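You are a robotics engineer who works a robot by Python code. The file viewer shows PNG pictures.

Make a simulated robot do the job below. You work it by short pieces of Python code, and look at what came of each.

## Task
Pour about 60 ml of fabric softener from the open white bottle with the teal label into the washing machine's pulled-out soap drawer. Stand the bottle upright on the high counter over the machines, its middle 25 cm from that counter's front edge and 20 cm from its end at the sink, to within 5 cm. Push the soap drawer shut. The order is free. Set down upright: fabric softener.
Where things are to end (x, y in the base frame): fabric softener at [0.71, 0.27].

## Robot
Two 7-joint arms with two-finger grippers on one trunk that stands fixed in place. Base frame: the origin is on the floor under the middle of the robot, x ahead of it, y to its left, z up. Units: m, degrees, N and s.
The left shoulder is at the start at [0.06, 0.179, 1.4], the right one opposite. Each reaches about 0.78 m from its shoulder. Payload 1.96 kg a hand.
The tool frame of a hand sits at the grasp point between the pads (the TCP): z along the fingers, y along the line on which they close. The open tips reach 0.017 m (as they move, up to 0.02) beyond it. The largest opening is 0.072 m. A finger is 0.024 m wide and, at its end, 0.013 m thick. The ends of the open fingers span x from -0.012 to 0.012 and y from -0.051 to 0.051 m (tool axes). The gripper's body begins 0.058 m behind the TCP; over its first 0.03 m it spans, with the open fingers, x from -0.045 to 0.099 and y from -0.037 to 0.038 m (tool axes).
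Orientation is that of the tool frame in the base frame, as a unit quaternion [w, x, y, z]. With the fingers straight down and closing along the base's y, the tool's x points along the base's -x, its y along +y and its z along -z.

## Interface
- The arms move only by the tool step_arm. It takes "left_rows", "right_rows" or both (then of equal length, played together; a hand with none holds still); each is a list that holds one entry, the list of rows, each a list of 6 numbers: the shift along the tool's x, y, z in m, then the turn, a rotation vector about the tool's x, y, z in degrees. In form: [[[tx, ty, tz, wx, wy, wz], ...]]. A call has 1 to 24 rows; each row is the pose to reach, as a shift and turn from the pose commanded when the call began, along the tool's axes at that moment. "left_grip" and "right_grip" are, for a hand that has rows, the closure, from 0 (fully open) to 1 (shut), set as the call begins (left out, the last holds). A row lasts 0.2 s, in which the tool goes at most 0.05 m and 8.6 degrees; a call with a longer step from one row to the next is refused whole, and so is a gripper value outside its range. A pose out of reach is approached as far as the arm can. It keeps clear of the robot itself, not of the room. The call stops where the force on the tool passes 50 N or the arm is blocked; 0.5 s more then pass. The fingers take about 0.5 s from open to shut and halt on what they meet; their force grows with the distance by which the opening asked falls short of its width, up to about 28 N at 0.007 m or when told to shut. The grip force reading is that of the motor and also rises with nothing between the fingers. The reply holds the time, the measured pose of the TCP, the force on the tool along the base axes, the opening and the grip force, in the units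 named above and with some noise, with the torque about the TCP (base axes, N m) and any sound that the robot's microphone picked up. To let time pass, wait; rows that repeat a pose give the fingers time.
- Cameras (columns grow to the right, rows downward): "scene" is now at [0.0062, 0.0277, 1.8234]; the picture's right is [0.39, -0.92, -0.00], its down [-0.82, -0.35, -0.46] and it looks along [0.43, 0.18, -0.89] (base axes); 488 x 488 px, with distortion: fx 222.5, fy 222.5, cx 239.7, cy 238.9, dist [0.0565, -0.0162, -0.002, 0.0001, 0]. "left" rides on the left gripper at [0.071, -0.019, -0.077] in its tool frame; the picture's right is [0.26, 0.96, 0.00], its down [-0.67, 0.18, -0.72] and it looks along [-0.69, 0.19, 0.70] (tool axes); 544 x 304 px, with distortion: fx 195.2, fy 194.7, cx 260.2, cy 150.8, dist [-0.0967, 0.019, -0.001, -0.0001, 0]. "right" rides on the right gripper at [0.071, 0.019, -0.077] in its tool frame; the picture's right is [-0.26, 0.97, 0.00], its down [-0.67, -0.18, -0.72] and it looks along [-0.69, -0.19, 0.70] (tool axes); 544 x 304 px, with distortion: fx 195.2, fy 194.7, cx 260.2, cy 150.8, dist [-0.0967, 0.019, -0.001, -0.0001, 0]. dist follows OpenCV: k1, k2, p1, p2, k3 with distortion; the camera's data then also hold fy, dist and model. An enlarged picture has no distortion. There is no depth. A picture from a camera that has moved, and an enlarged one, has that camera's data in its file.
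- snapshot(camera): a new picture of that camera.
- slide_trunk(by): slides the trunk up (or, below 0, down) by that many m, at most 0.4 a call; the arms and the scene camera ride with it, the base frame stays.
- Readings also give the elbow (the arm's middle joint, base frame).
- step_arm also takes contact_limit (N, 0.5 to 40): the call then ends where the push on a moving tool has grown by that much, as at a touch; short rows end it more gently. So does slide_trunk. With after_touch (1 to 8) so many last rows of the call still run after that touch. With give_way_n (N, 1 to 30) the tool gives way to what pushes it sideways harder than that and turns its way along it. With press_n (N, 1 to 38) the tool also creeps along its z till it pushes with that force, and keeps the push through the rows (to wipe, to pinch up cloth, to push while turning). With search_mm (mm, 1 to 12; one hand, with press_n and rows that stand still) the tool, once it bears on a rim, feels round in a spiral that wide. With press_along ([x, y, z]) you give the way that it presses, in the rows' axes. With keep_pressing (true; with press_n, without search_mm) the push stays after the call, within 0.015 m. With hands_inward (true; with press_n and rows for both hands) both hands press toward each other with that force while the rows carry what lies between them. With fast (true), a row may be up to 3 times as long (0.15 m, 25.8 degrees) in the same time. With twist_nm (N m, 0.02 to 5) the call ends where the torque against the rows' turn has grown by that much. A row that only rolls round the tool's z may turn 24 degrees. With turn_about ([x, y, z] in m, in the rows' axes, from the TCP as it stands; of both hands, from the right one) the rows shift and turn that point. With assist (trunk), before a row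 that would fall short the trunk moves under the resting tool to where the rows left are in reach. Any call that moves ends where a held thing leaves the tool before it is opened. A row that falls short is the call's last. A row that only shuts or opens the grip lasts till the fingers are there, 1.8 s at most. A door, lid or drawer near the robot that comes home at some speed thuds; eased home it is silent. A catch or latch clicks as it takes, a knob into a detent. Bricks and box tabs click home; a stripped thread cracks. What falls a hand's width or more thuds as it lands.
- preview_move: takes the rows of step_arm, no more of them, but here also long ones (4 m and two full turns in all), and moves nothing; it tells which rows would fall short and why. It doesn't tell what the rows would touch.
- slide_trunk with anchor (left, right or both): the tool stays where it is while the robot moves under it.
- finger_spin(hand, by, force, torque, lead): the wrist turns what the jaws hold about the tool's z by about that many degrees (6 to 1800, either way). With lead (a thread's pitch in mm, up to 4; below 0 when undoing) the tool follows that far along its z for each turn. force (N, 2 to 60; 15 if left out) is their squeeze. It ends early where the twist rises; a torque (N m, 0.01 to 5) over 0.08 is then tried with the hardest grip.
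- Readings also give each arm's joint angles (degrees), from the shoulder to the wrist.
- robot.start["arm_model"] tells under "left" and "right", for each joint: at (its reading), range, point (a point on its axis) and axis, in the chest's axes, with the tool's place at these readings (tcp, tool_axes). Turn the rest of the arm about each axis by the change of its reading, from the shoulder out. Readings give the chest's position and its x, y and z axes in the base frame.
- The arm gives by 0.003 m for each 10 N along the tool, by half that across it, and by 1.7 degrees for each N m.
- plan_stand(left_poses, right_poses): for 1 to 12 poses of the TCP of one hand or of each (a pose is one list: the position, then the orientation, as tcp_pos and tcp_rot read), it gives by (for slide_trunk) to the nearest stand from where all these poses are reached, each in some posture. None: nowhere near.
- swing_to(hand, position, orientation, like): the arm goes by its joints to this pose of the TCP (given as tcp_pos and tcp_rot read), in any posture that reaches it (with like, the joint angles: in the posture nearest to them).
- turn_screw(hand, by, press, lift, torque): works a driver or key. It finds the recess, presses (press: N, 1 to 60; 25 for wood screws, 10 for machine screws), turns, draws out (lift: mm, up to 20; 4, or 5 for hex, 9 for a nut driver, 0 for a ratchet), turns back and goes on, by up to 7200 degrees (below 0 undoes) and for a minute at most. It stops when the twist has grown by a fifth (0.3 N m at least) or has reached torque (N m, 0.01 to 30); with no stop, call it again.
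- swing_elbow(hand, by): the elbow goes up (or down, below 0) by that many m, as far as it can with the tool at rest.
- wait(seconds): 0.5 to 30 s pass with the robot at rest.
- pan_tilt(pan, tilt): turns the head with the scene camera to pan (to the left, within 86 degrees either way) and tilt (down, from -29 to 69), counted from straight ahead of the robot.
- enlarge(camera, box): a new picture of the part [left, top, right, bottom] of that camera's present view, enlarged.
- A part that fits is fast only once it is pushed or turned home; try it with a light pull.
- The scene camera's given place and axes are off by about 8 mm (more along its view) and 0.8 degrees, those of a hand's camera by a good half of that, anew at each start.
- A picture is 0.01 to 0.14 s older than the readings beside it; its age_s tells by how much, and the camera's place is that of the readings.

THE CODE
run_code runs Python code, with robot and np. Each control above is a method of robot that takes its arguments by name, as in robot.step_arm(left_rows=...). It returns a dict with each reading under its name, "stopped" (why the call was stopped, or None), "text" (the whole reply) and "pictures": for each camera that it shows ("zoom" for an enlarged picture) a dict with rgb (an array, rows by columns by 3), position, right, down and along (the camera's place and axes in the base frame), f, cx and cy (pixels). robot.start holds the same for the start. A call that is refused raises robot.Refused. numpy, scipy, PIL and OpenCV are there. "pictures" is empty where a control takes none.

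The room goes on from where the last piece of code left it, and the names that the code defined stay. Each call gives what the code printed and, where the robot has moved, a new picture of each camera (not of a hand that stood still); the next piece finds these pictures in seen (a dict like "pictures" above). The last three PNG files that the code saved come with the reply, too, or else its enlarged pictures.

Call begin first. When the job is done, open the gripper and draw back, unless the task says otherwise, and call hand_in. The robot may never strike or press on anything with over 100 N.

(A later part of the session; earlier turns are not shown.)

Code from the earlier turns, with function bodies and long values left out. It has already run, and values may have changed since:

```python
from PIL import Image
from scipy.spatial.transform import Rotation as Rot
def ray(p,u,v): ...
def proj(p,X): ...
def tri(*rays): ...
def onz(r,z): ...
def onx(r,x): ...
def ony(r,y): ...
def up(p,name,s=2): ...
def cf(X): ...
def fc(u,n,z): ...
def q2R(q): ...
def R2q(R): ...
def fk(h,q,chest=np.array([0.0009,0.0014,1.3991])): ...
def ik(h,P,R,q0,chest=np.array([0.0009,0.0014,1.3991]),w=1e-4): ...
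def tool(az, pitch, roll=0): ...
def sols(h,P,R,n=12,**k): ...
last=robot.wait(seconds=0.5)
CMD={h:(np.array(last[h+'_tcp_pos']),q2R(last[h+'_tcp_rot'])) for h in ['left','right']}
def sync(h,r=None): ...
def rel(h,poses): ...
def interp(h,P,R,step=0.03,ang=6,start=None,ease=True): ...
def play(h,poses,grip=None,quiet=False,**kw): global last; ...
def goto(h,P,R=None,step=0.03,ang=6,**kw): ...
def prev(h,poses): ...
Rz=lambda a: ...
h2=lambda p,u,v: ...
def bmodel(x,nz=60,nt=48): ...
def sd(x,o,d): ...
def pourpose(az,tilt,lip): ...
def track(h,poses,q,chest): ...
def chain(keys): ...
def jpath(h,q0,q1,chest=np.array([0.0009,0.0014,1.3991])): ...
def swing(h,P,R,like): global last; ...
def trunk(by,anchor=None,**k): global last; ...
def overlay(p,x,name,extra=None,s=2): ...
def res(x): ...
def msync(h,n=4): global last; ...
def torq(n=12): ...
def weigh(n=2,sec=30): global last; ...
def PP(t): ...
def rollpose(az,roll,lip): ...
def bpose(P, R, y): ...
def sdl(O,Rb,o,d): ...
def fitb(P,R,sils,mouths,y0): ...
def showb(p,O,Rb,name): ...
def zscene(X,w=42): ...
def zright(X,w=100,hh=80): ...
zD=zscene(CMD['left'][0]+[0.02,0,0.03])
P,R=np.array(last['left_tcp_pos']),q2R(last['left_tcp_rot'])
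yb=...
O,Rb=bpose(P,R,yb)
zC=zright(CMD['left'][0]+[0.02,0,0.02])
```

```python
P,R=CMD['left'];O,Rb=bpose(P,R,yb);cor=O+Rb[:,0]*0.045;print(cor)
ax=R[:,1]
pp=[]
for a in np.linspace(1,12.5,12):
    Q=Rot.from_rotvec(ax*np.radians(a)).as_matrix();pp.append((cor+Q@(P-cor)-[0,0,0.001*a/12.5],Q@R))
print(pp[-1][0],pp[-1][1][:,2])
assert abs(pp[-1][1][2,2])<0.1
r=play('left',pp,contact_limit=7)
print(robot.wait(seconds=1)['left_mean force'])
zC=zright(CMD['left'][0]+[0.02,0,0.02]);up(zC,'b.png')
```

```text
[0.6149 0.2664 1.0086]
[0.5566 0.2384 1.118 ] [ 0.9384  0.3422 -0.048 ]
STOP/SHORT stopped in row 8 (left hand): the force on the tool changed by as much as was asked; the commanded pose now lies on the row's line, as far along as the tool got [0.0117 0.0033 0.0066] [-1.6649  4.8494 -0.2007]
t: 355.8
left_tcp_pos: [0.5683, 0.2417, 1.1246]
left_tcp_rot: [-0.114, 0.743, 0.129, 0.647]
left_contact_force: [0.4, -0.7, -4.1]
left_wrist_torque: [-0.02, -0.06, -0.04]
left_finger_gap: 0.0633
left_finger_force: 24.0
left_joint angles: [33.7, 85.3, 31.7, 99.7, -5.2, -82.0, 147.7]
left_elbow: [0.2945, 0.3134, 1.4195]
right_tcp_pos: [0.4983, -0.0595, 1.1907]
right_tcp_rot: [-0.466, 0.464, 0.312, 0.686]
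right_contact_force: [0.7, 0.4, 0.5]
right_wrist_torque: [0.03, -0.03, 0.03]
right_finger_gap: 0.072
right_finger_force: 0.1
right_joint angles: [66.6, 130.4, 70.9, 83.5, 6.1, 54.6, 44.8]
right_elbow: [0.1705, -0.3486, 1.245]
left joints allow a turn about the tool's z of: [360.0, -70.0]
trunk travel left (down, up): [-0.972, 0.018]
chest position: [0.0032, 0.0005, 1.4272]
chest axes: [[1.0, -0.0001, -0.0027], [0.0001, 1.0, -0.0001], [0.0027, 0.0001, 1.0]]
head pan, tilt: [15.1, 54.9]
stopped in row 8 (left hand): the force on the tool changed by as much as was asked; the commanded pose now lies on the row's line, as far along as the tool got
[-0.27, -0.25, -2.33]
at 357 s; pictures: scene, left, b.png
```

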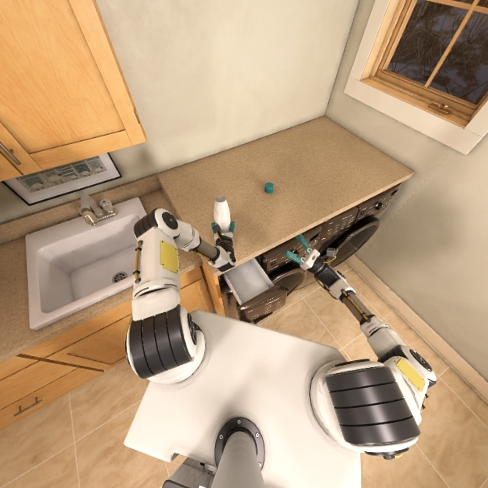

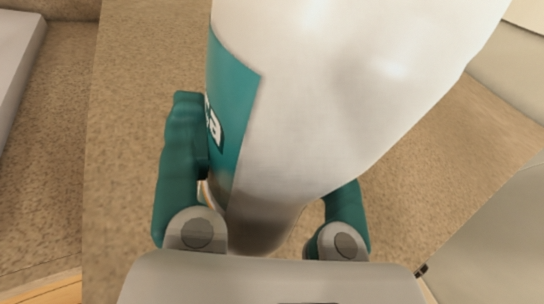

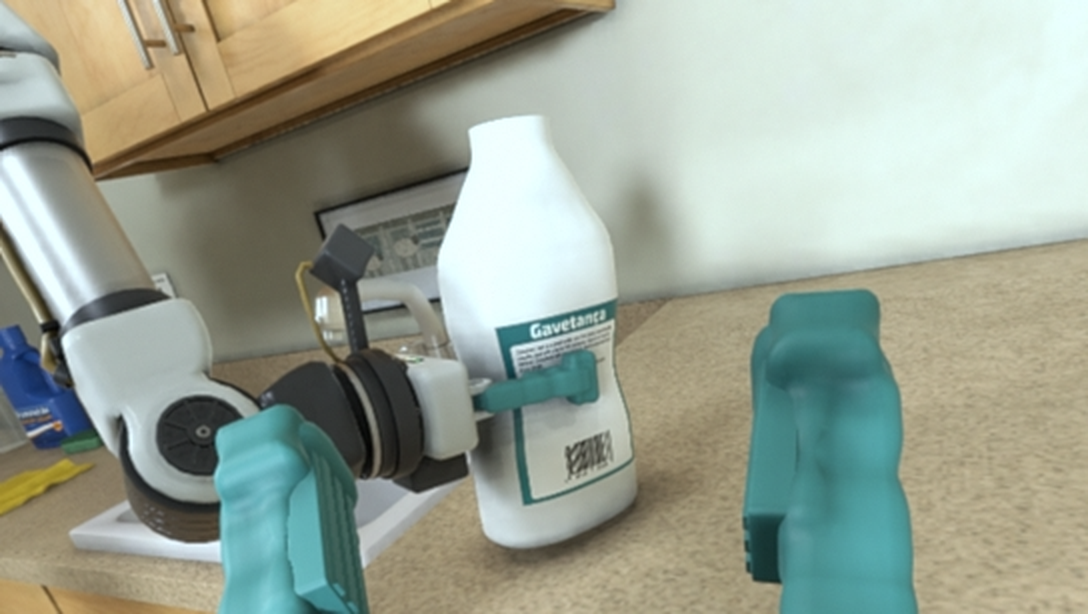

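```python
P,R=CMD['left'];O,Rb=bpose(P,R,yb);cor=O+Rb[:,0]*0.035;print(cor,np.degrees(np.arccos(Rb[2,2])))
ax=R[:,1];pp=[]
for a in np.linspace(0.5,5.5,10):
    Q=Rot.from_rotvec(ax*np.radians(a)).as_matrix();pp.append((cor+Q@(P-cor),Q@R))
r=play('left',pp,contact_limit=8)
r=robot.wait(seconds=1);print(r['left_mean force'],r['left_wrist_torque'])
zC=zright(CMD['left'][0]+[0.02,0,0.02]);up(zC,'b.png')
zD=zscene(CMD['left'][0]+[0.02,0,0.03]);up(zD,'c.png')
```

```text
[0.6078 0.2626 1.0098] 5.272541513213202
left t 359.1 pos [0.5583, 0.2378, 1.1212] err [ 0.0002 -0.0002  0.0014] [-0.  -0.2  0.2] F [-0.3, -0.2, -3.2] T [0.04, -0.03, 0.03] gap 0.0633 24.5 q [32.3, 89.1, 30.0, 97.6, -9.1, -88.8, 149.4] elbow [0.3003, 0.309, 1.4028] chest 1.4264
[-0.56, 0.35, -2.62] [0.02, -0.05, 0.05]
at 360 s; pictures: scene, left, b.png, c.png
```

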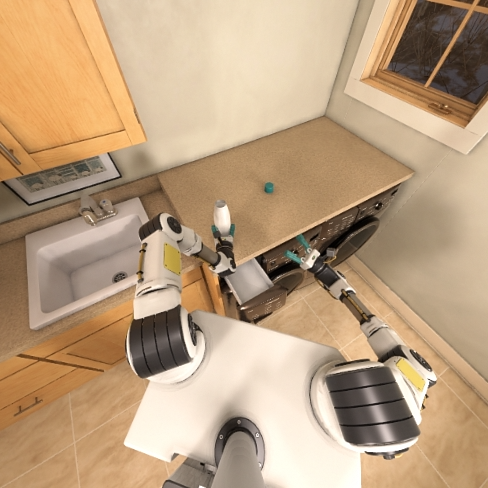

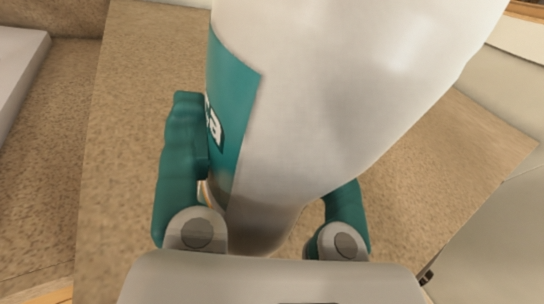

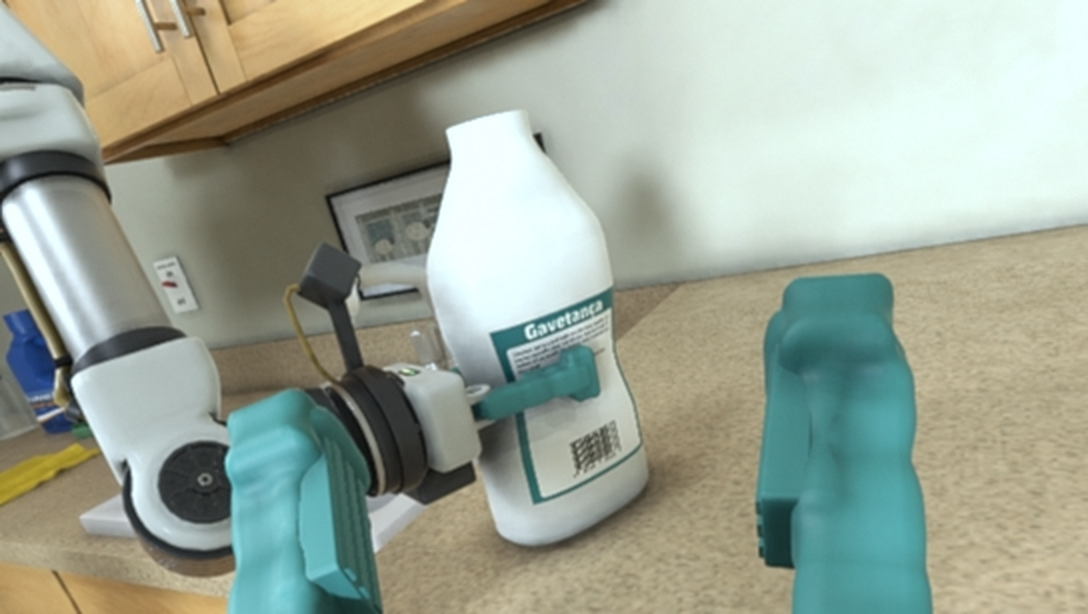

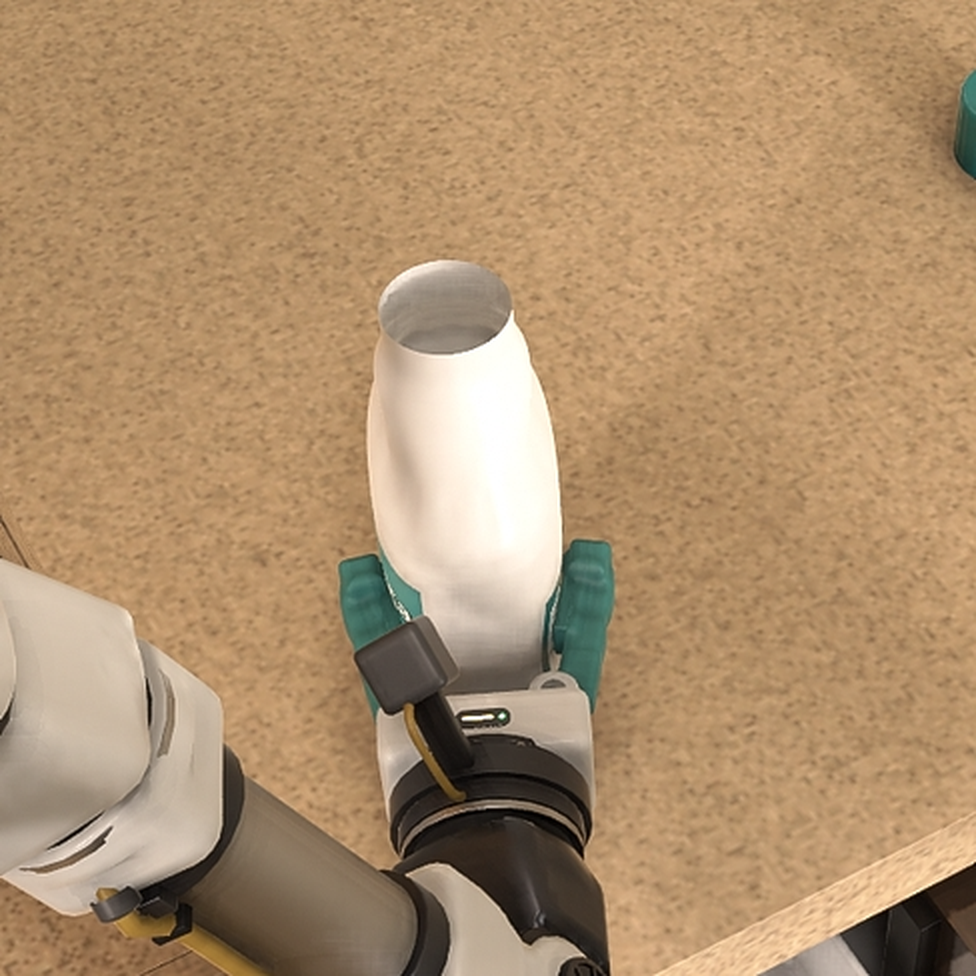

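```python
P,R=np.array(last['left_tcp_pos']),q2R(last['left_tcp_rot'])
yb=fitb(P,R,[(zD,[(374,370),(367,450),(374,520),(530,350),(550,415),(561,500),(561,560)]),(zC,[(450,165),(438,215),(427,262),(430,305),(446,345),(483,480),(497,527),(515,542),(545,545),(600,522),(645,487),(640,430),(620,365),(612,290),(607,245),(590,208),(545,155),(530,125),(487,116)])],[(zD,(445,307))],yb)
O,Rb=bpose(P,R,yb)
if np.degrees(np.arccos(Rb[2,2]))<4:
    r=goto('left',CMD['left'][0]-[0,0,0.003],step=0.001,contact_limit=3)
    r=robot.wait(seconds=1);print(r['left_mean force'],r['left_wrist_torque'])
    r=play('left',[CMD['left']]*3,grip=0.1);r=play('left',[CMD['left']]*4,grip=0.0)
    r=robot.wait(seconds=1);print(r['left_mean force'],r['left_wrist_torque'])
zC=zright(CMD['left'][0]+[0.02,0,0.02]);up(zC,'b.png')
zD=zscene(CMD['left'][0]+[0.02,0,0.03]);up(zD,'c.png')
```

```text
offset [-0.0094 -0.004   0.018 ] rot [1.5897 2.4437 1.1048] rms 0.0013601921035828178 tilt 1.21918634826599 base [0.5732 0.2497 1.0111]
STOP/SHORT stopped in row 4 (left hand): the force on the tool changed by as much as was asked; the commanded pose now lies on the row's line, as far along as the tool got [ 0.0008 -0.0001  0.0038] [-0.1113 -0.1168  0.3012]
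t: 361.4
left_tcp_pos: [0.5589, 0.2379, 1.1206]
left_tcp_rot: [-0.121, 0.71, 0.126, 0.682]
left_contact_force: [-0.3, 0.4, -5.7]
left_wrist_torque: [-0.01, -0.02, 0.0]
left_finger_gap: 0.0633
left_finger_force: 24.7
left_joint angles: [32.3, 89.2, 30.0, 97.6, -9.2, -88.9, 149.3]
left_elbow: [0.2996, 0.3088, 1.4017]
right_tcp_pos: [0.4984, -0.0593, 1.1907]
right_tcp_rot: [-0.466, 0.465, 0.311, 0.686]
right_contact_force: [-0.1, 0.2, -0.7]
right_wrist_torque: [-0.01, 0.01, -0.01]
right_finger_gap: 0.072
right_finger_force: 0.0
right_joint angles: [66.6, 130.3, 70.9, 83.5, 6.1, 54.6, 44.8]
right_elbow: [0.1679, -0.3491, 1.2455]
left joints allow a turn about the tool's z of: [360.0, -60.0]
trunk travel left (down, up): [-0.972, 0.018]
chest position: [0.0042, 0.0001, 1.4269]
chest axes: [[1.0, 0.0, -0.0028], [0.0, 1.0, -0.0002], [0.0028, 0.0002, 1.0]]
head pan, tilt: [15.1, 54.9]
stopped in row 4 (left hand): the force on the tool changed by as much as was asked; the commanded pose now lies on the row's line, as far along as the tool got
[0.27, 0.08, -5.22] [-0.01, 0.03, 0.0]
left t 363.5 pos [0.5585, 0.2382, 1.1211] err [-0.0004  0.0003  0.0005] [0.1 0.  0.1] F [0.3, -0.2, -0.2] T [0.0, 0.01, 0.04] gap 0.0658 2.3 q [32.3, 89.2, 30.0, 97.5, -9.2, -88.8, 149.4] elbow [0.2976, 0.3063, 1.4011] chest 1.427
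left t 364.7 pos [0.5588, 0.2379, 1.121] err [-0.0001  0.      0.0004] [ 0.1 -0.1 -0.1] F [-0.2, -0.2, -0.4] T [0.01, 0.0, 0.01] gap 0.0715 0.0 q [32.3, 89.2, 30.0, 97.5, -9.1, -88.7, 149.3] elbow [0.2969, 0.3071, 1.4001] chest 1.427
[-0.05, -0.21, -0.08] [0.03, -0.02, 0.0]
at 366 s; pictures: scene, left, b.png, c.png
```

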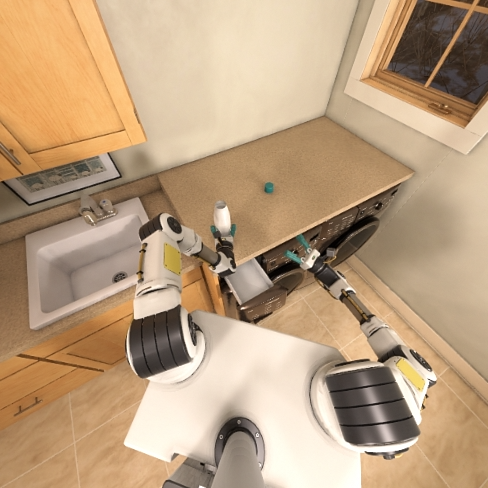

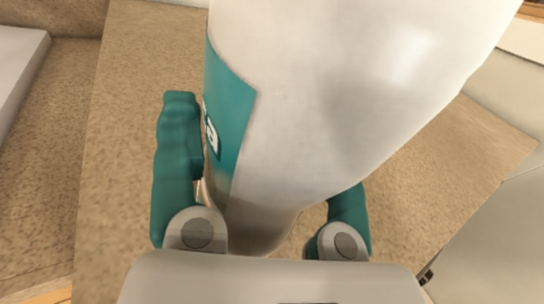

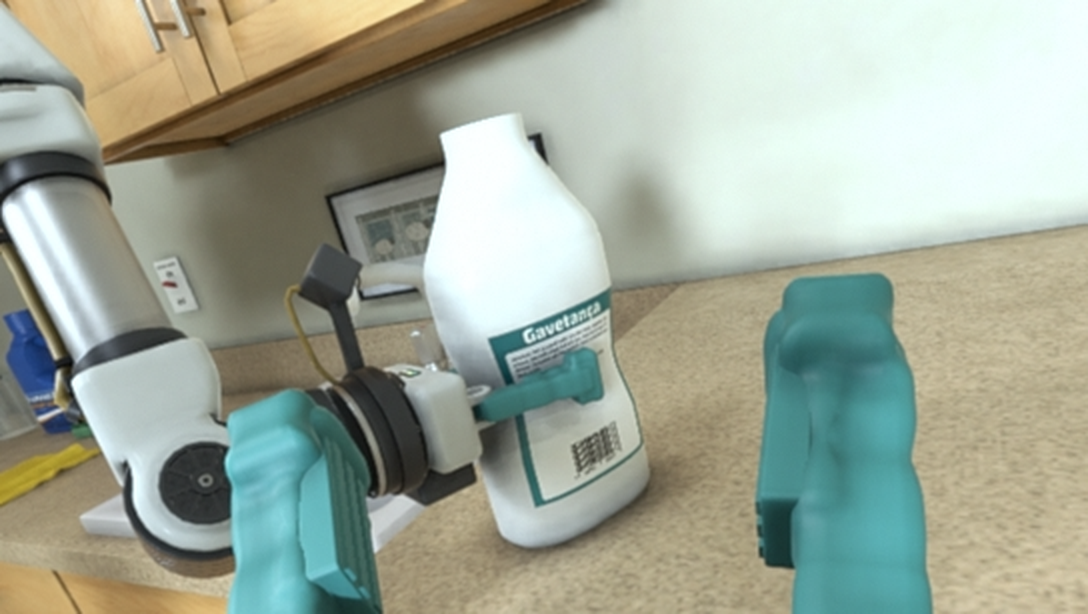

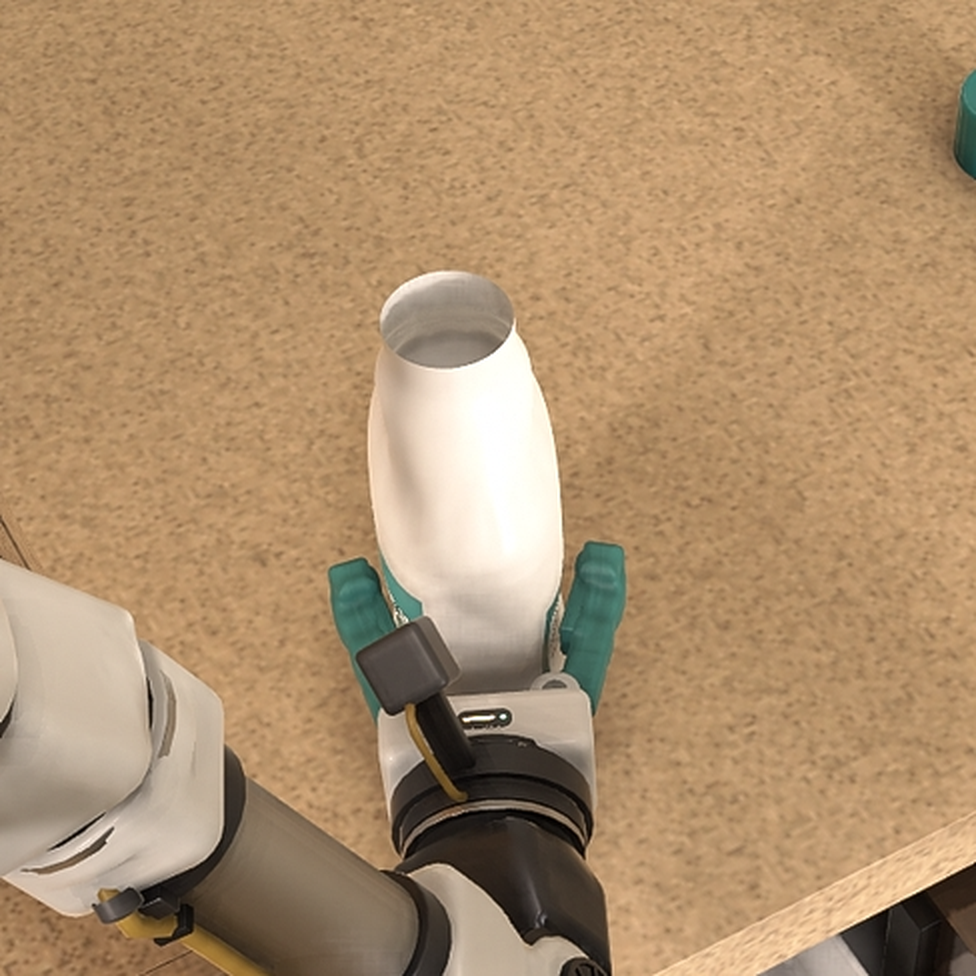

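```python
CMD['left']=msync('left')
P=CMD['left'][0].copy();P[2]=1.117
r=goto('left',P,tool(20,0),step=0.002,ang=1)
A=tool(20,0)[:,2];Pst=P.copy()
ims=[]
for dd in [0.006,0.012]:
    r=goto('left',Pst+A*dd,step=0.002,contact_limit=2)
    r=robot.wait(seconds=2);print(dd,np.array(r['left_mean force'])@A,r['left_mean force'])
    ims.append(zright(Pst+[0.02,0,0.02],70,70)['rgb'])
zD=zscene(CMD['left'][0]+[0.0,0,0.03],30);up(zD,'c.png')
Image.fromarray(np.vstack(ims)).resize((1088,ims[0].shape[0]*4)).save('b.png')
```

```text
left t 369.0 pos [0.5573, 0.2379, 1.1156] err [-0.0015  0.     -0.0014] [-0.   0.   0.2] F [-0.3, 0.7, -0.6] T [0.0, 0.0, -0.01] gap 0.0715 0.1 q [31.7, 91.0, 29.3, 95.4, -10.7, -90.6, 150.2] elbow [0.299, 0.306, 1.3906] chest 1.427
left t 370.1 pos [0.5642, 0.2409, 1.116] err [-0.0002  0.0009 -0.001 ] [-0.1  0.1 -0. ] F [-0.3, 0.5, 0.5] T [-0.04, 0.02, 0.02] gap 0.0715 0.0 q [31.5, 91.3, 29.5, 93.9, -10.6, -89.3, 150.3] elbow [0.3009, 0.306, 1.3891] chest 1.427
0.006 0.19474441608930784 [0.24, -0.09, -0.11]
STOP/SHORT stopped in row 5 (left hand): the force on the tool changed by as much as was asked; the commanded pose now lies on the row's line, as far along as the tool got [ 0.0002  0.0009 -0.0005] [-0.0938  0.0657  0.1098]
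t: 374.0
left_tcp_pos: [0.5703, 0.2429, 1.1165]
left_tcp_rot: [-0.123, 0.697, 0.124, 0.696]
left_contact_force: [-0.3, 0.4, -0.8]
left_wrist_torque: [0.0, 0.03, 0.01]
left_finger_gap: 0.0715
left_finger_force: 0.4
left_joint angles: [31.4, 91.4, 29.6, 92.7, -10.5, -88.3, 150.3]
left_elbow: [0.2996, 0.3058, 1.3917]
right_tcp_pos: [0.4978, -0.0595, 1.191]
right_tcp_rot: [-0.466, 0.464, 0.312, 0.686]
right_contact_force: [-0.1, 0.0, -0.5]
right_wrist_torque: [0.01, 0.01, -0.03]
right_finger_gap: 0.072
right_finger_force: 0.0
right_joint angles: [66.5, 130.4, 70.9, 83.4, 6.1, 54.6, 44.8]
right_elbow: [0.1679, -0.3477, 1.2436]
left joints allow a turn about the tool's z of: [360.0, -60.0]
trunk travel left (down, up): [-0.972, 0.018]
chest position: [0.0028, 0.0003, 1.427]
chest axes: [[1.0, 0.0001, -0.0021], [-0.0001, 1.0, 0.0], [0.0021, 0.0, 1.0]]
head pan, tilt: [15.1, 54.9]
stopped in row 5 (left hand): the force on the tool changed by as much as was asked; the commanded pose now lies on the row's line, as far along as the tool got
0.012 -0.3355602654696453 [-0.55, 0.53, -0.08]
at 376 s; pictures: scene, left, c.png, b.png
```

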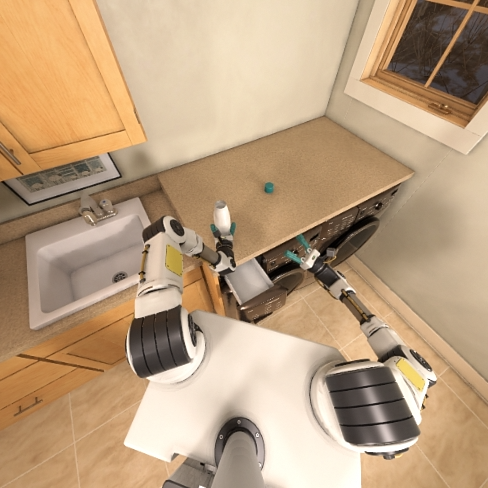

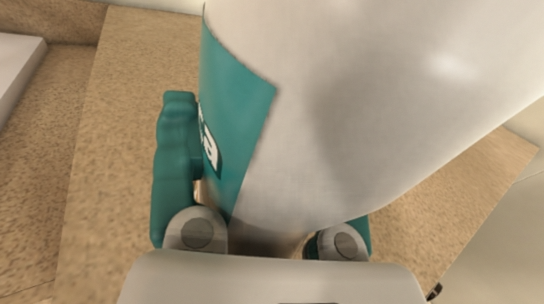

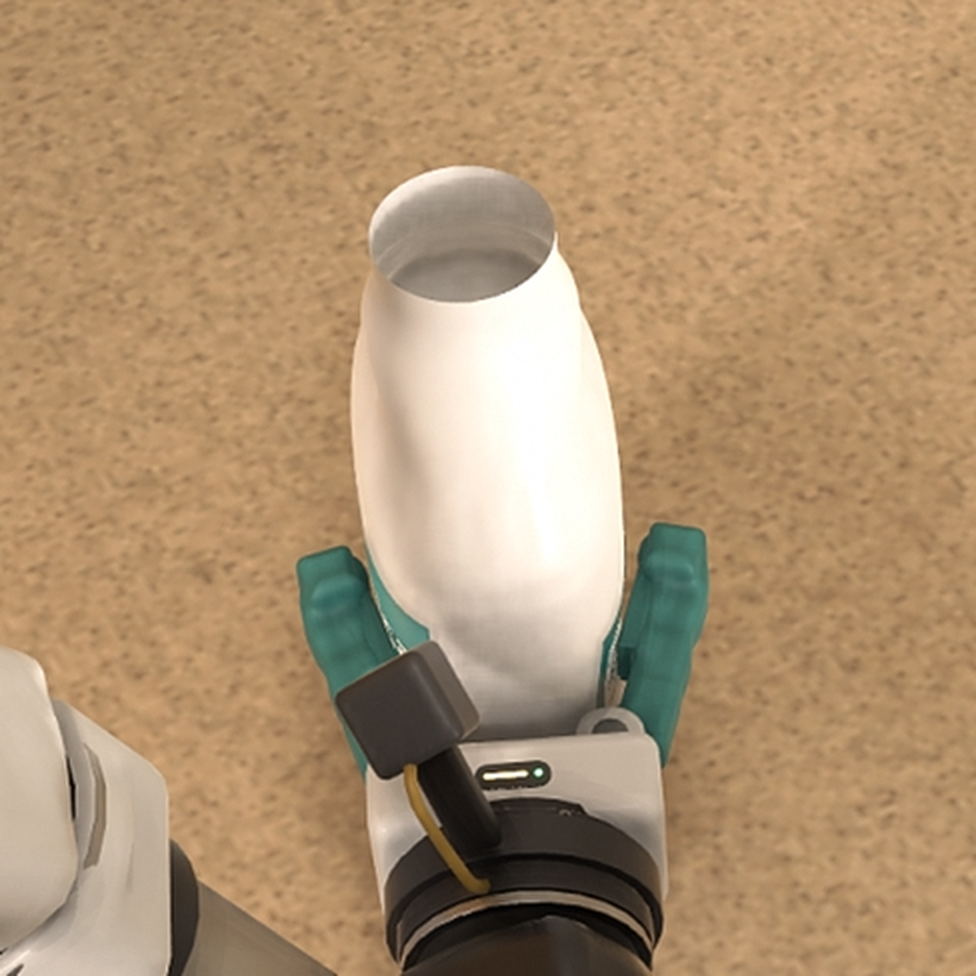

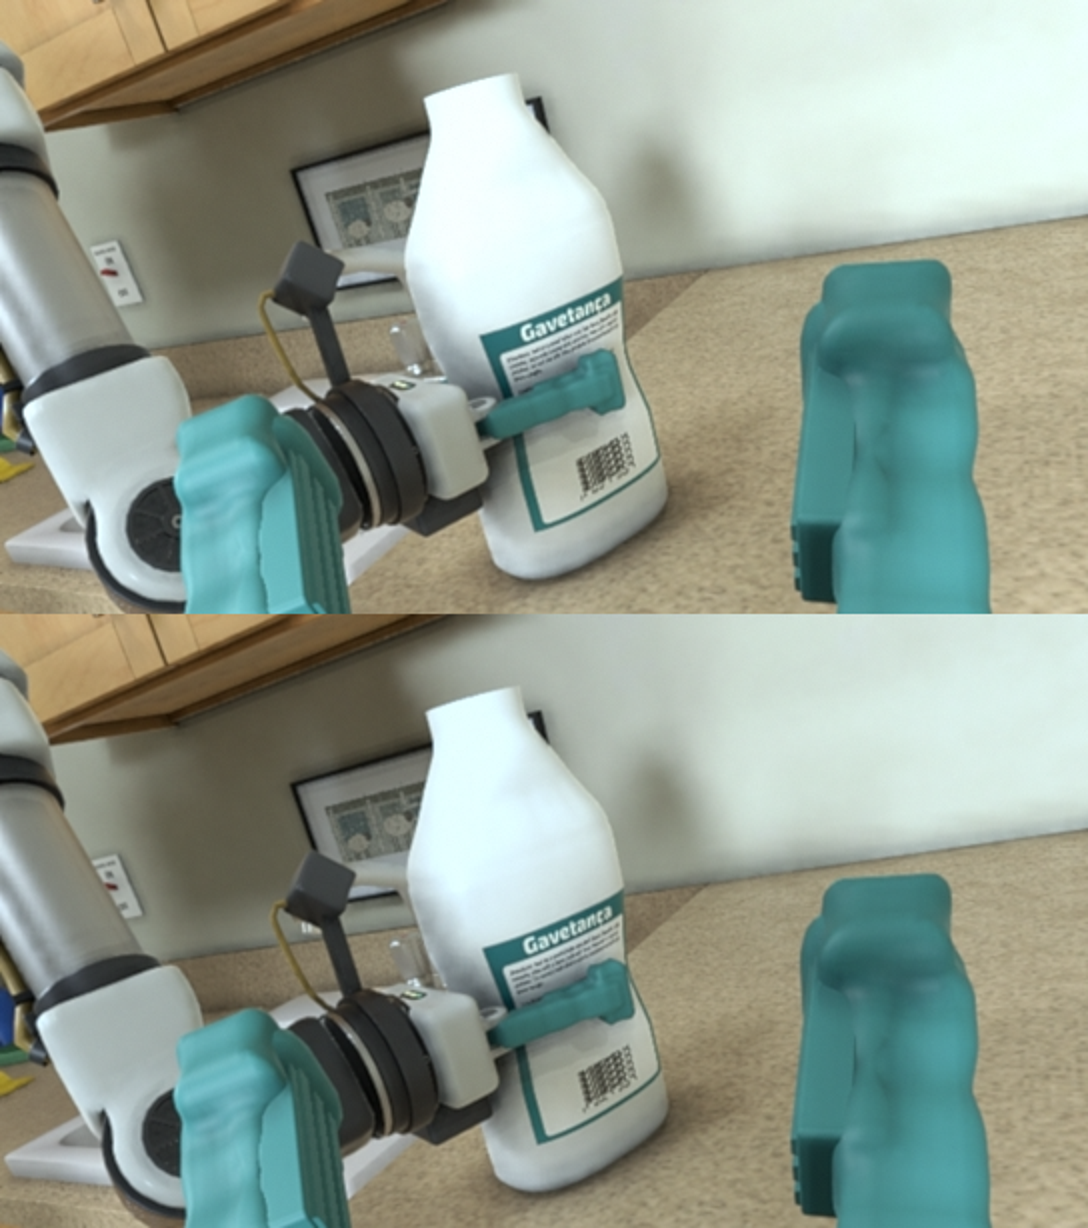

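```python
Y=tool(20,0)[:,1]
r=goto('left',CMD['left'][0]-0.0012*Y,tool(20,0),step=0.002)
r=play('left',[CMD['left']]*3,grip=0.15)
r=play('left',[CMD['left']]*5,grip=1.0)
r=robot.wait(seconds=1);print(r['left_mean force'],r['left_wrist_torque'])
i0=robot.snapshot(camera='left')['pictures']['left']['rgb']
GR=(CMD['left'][0].copy(),CMD['left'][1].copy())
r=goto('left',GR[0]+[0,0,0.03],step=0.008)
print(CMD['left'][1].T@torq(12))
i1=robot.snapshot(camera='left')['pictures']['left']['rgb']
Image.fromarray(np.vstack([i0,i1])).save('a.png')
zC=zright(CMD['left'][0]+[0.0,0,0.02]);up(zC,'b.png')
```

```text
left t 376.4 pos [0.5701, 0.2427, 1.1169] err [ 0.0002 -0.0013  0.0004] [-0.   0.1  0. ] F [-0.2, -0.7, 0.1] T [-0.01, 0.0, 0.02] gap 0.0715 0.9 q [31.5, 91.2, 29.6, 92.9, -10.5, -88.3, 150.3] elbow [0.3012, 0.3071, 1.3923] chest 1.427
left t 377.6 pos [0.57, 0.2428, 1.1171] err [ 0.0001 -0.0012  0.0006] [0.5 0.2 0. ] F [0.7, -1.9, 0.7] T [0.02, -0.01, 0.0] gap 0.0706 22.8 q [31.4, 91.1, 29.5, 92.9, -10.5, -88.2, 150.0] elbow [0.2979, 0.3045, 1.3941] chest 1.427
left t 378.8 pos [0.57, 0.2428, 1.1171] err [ 0.0001 -0.0012  0.0006] [ 0.4  0.2 -0. ] F [0.7, -0.9, 1.0] T [-0.02, -0.01, -0.02] gap 0.0706 22.2 q [31.4, 91.1, 29.5, 92.9, -10.5, -88.2, 150.0] elbow [0.2979, 0.3045, 1.3941] chest 1.427
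[0.57, -1.43, 0.98] [-0.03, -0.05, -0.04]
left t 381.3 pos [0.5686, 0.2455, 1.1462] err [-0.0013  0.0015 -0.0003] [0.2 0.2 0.1] F [-0.5, -0.6, -6.1] T [-0.04, 0.06, 0.01] gap 0.0706 22.5 q [33.4, 85.7, 31.1, 99.2, -9.2, -88.5, 148.4] elbow [0.2982, 0.3113, 1.4165] chest 1.427
[ 0.0017 -0.0052 -0.007 ]
at 387 s; pictures: scene, left, a.png, b.png
```

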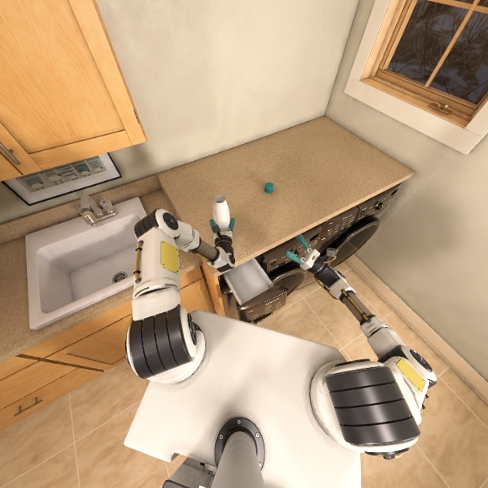

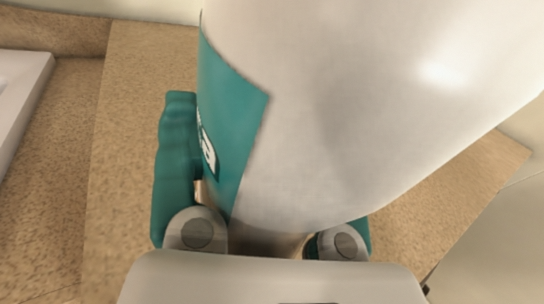

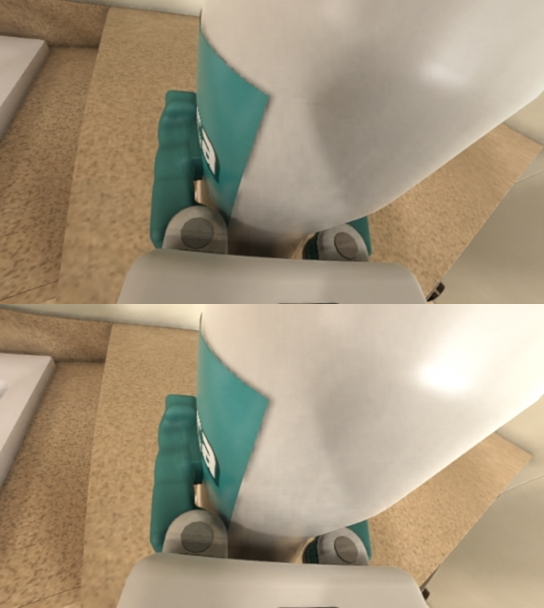

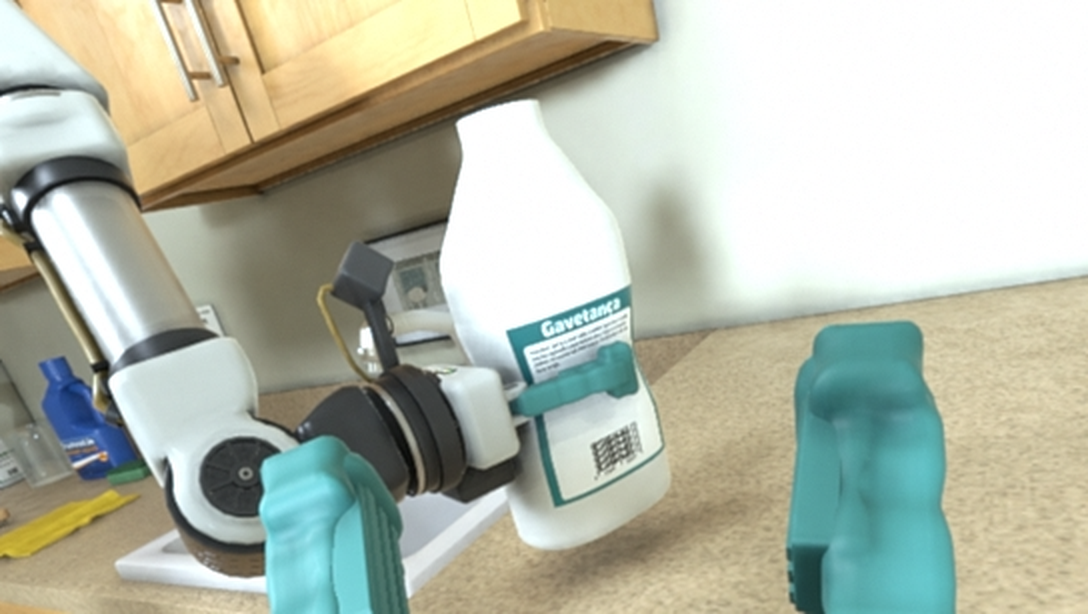

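```python
ims=[i1];P1=CMD['left'][0].copy()
for ro,w in [(20,3),(45,3),(45,10)]:
    r=goto('left',P1,tool(20,0,ro),step=0.01,ang=4,quiet=True)
    robot.wait(seconds=w);print(ro,CMD['left'][1].T@torq(6),r['left_finger_gap'],r['left_finger_force'],r['left_joint angles'])
    ims.append(robot.snapshot(camera='left')['pictures']['left']['rgb'])
Image.fromarray(np.vstack([np.hstack(ims[:2]),np.hstack(ims[2:])])).save('a.png')
zC=zright(CMD['left'][0]+[0.0,0,0.02]);up(zC,'b.png')
```

```text
20 [-0.0157 -0.004  -0.0836] 0.0706 23.0 [28.8, 83.5, 26.8, 98.9, -5.0, -89.3, 133.1]
45 [-0.0152  0.006  -0.1591] 0.0706 22.6 [22.9, 80.8, 21.4, 99.0, 0.5, -89.5, 114.0]
45 [ 0.0029 -0.0042 -0.1487] 0.0706 22.7 [22.9, 80.8, 21.4, 99.0, 0.5, -89.5, 114.0]
at 417 s; pictures: scene, left, a.png, b.png
```

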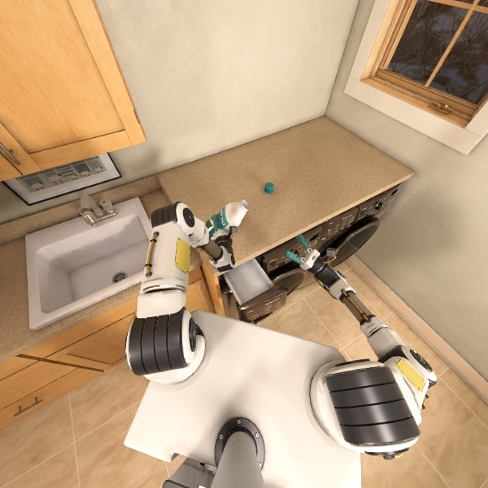

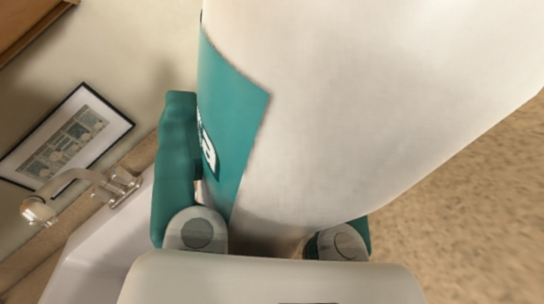

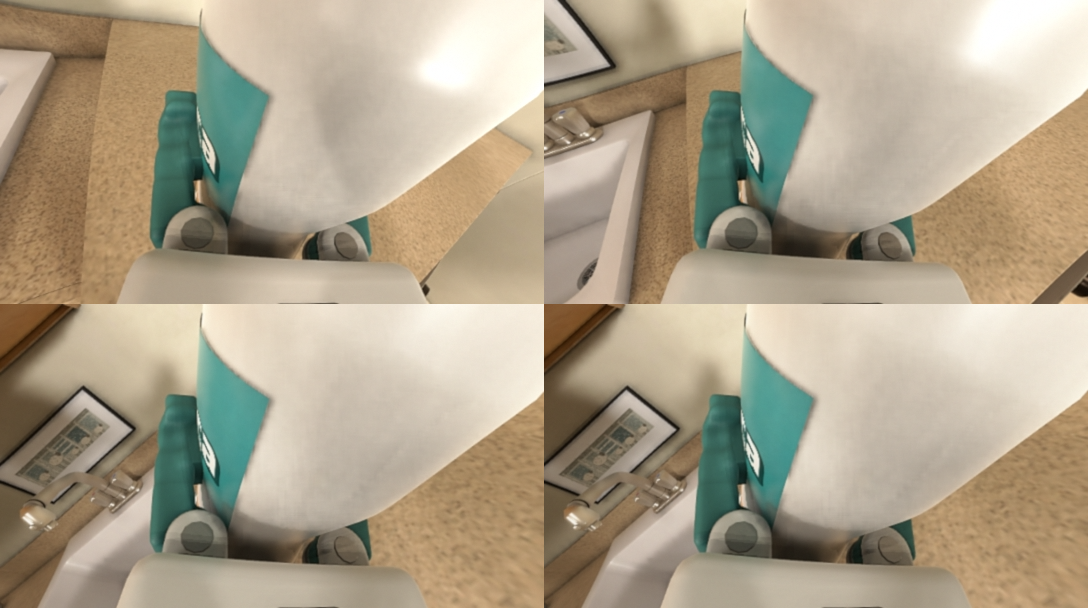

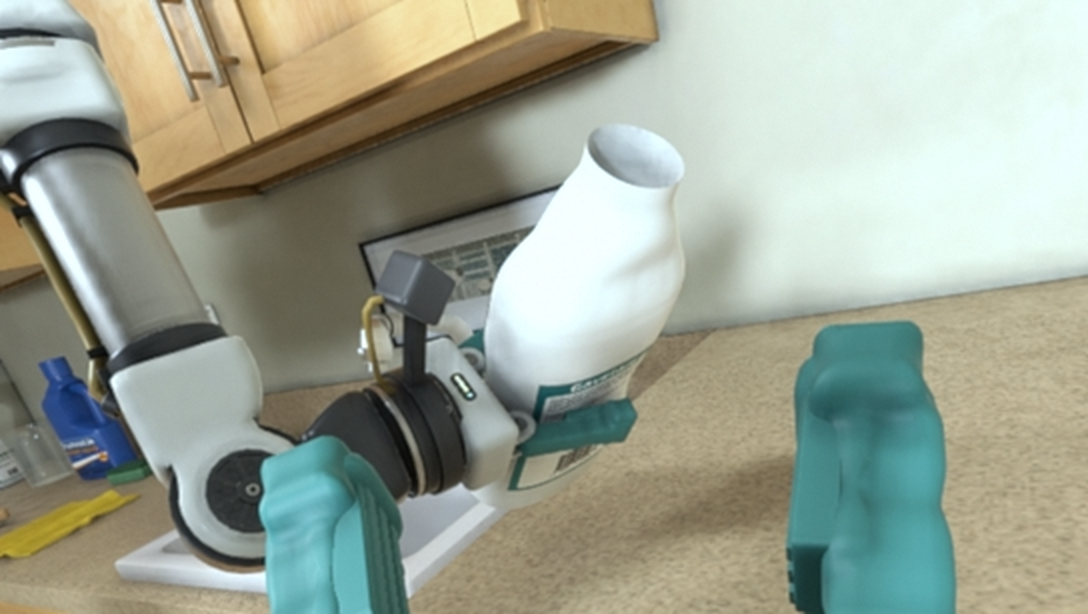

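```python
zD=zscene(CMD['left'][0]+[0.0,0,0.03]);up(zD,'c.png')
P,R=np.array(last['left_tcp_pos']),q2R(last['left_tcp_rot'])
print(proj(zD,P+R@np.array([0.131,0,0.002]))*2,proj(zC,P+R@np.array([0.131,0,0.002]))*2)
r=goto('left',P1,tool(20,0,25),step=0.01,ang=4)
r=goto('right',[0.46,-0.14,1.16],tool(75,0),step=0.03,ang=6)
def rollpose(az,roll,lip):
    R=tool(az,0,roll);l=np.array([0.132,0.0215,0.002]);return lip-R@l,R
def PP(t,az=37):
    z=np.interp(t,[25,50,60,70,78,100],[1.26,1.125,1.08,1.04,1.02,1.012])
    return rollpose(az,t,fc(0.135,-0.088,z))
for t in [25,50,60,70,78,85]:print(t,cf(PP(t)[0]))
keys=[CMD['left'],(np.array([0.46,0.17,1.16]),tool(22,0,25)),PP(25,25),PP(50,33),PP(70),PP(88)]
path,ix=chain(keys);print(ix);prev('left',path)
```

```text
[[765.299  347.7158]] [[624.0024 155.5187]]
left t 418.9 pos [0.5687, 0.2431, 1.1457] err [-0.0012 -0.0009 -0.0008] [ 0.3  0.2 -0.2] F [-1.1, 0.6, -5.8] T [-0.12, -0.01, -0.01] gap 0.0706 22.3 q [27.2, 81.8, 25.5, 99.7, -3.1, -89.3, 129.6] elbow [0.3058, 0.2872, 1.4324] chest 1.4232
right t 420.5 pos [0.4586, -0.1407, 1.1599] err [-0.0014 -0.0007 -0.0001] [0.2 0.3 0.1] F [-0.7, -0.2, 0.4] T [-0.01, 0.01, 0.01] gap 0.072 0.1 q [75.6, 108.4, 59.4, 91.5, 1.0, 54.2, 54.4] elbow [0.1518, -0.4143, 1.3217] chest 1.4236
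25 [ 0.0602 -0.0795  1.1495]
50 [ 0.0209 -0.074   1.0566]
60 [ 0.0109 -0.0726  1.0326]
70 [ 0.0046 -0.0717  1.0151]
78 [ 0.0024 -0.0714  1.0136]
85 [ 0.0026 -0.0714  1.0274]
[4, 7, 11, 14, 17]
every row is in reach
at 420 s; pictures: scene, right, left, c.png
```

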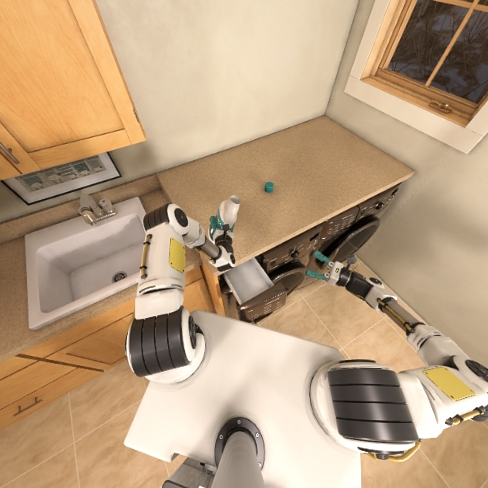

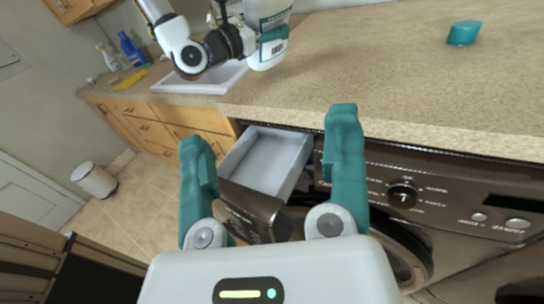

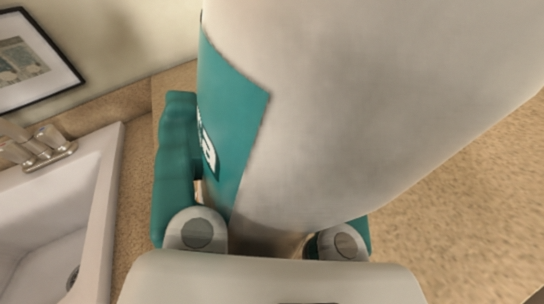

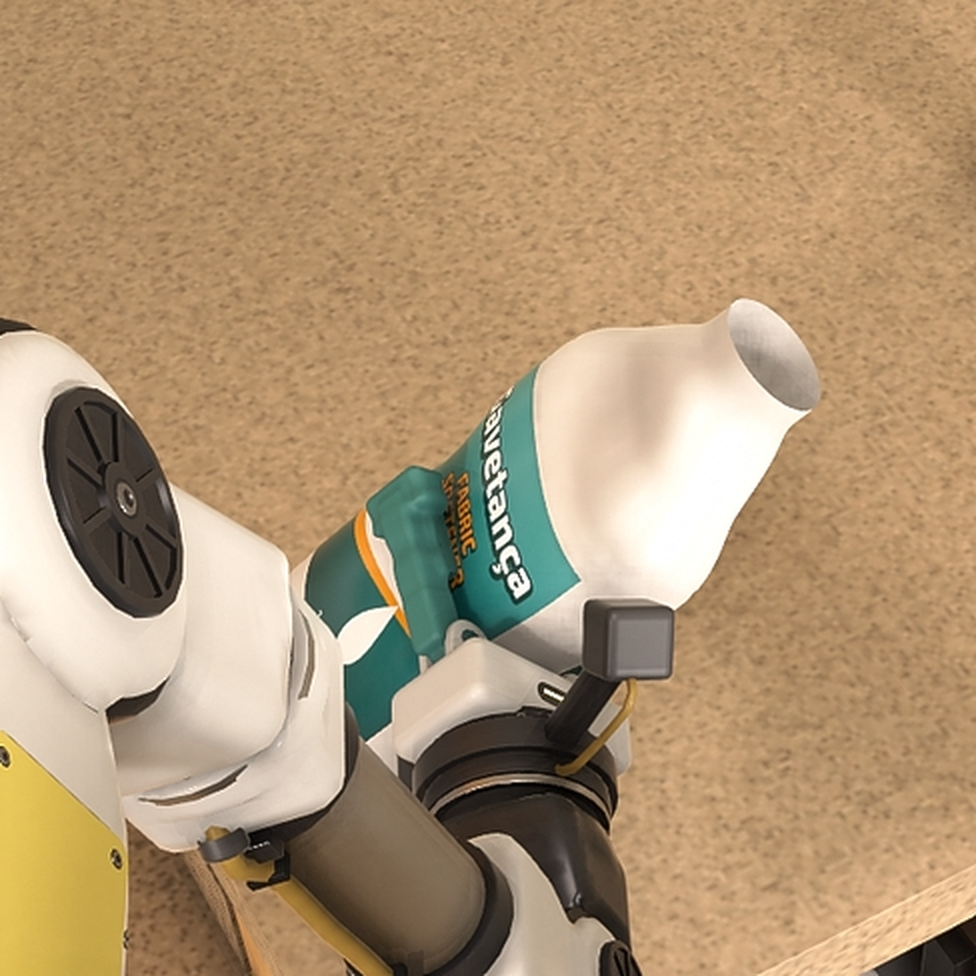

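```python
def PP(t,az=41):
    z=np.interp(t,[25,50,60,70,78,100],[1.26,1.125,1.082,1.042,1.022,1.014])
    return rollpose(az,t,fc(0.135,-0.088,z))
ka=(np.array([0.46,0.17,1.16]),tool(22,0,25));kb=PP(25,25);kc=rollpose(35,50,fc(0.135,-0.09,1.17))
path,ix=chain([CMD['left'],ka,kb,kc,PP(60),PP(70),PP(88)])
t=robot.preview_move(left_rows=[rel('left',path[:24])])['text'];print(t,len(path))
if 'short' not in t:
    r=play('left',interp('left',*ka,0.02,4)+interp('left',*kb,0.02,4,start=ka))
    r=goto('left',*kc,step=0.012,ang=3)
    prev('left',[PP(t) for t in range(55,92,3)])
    zA=robot.enlarge(camera='scene',box=[190,225,300,335])['pictures']['zoom'];up(zA,'a.png')
    zB=robot.enlarge(camera='right',box=[90,0,400,215])['pictures']['zoom'];up(zB,'b.png')
```

```text
every row is in reach 20
left t 424.1 pos [0.3843, 0.1451, 1.1499] err [-0.0013 -0.0026  0.0004] [0.3 0.1 0. ] F [0.6, -0.5, -5.8] T [-0.12, -0.05, -0.03] gap 0.0706 23.0 q [56.2, 117.7, 37.2, 124.4, -46.4, -115.5, 85.5] elbow [0.2049, 0.3566, 1.2771] chest 1.4253
left t 427.4 pos [0.3494, 0.1717, 1.1004] err [-0.0009 -0.0002 -0.0012] [ 0.2 -0.1 -0. ] F [0.1, -0.2, -6.4] T [-0.15, -0.1, 0.0] gap 0.0706 22.9 q [78.8, 134.5, 27.6, 115.3, -64.5, -109.7, 56.7] elbow [0.1069, 0.3418, 1.2164] chest 1.4271
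left hand would fall short: row 1, 2, 3, 4, 5, 6, 7, 8, 9, 10, 11, 12, 13 (row 1: the arm would meet the robot's body; short by 0.046 m and 6.0 degrees; another posture of the arm reaches the last pose; with assist the robot looks for a place from which the rows are in reach)
at 427 s; pictures: scene, left, a.png, b.png
```

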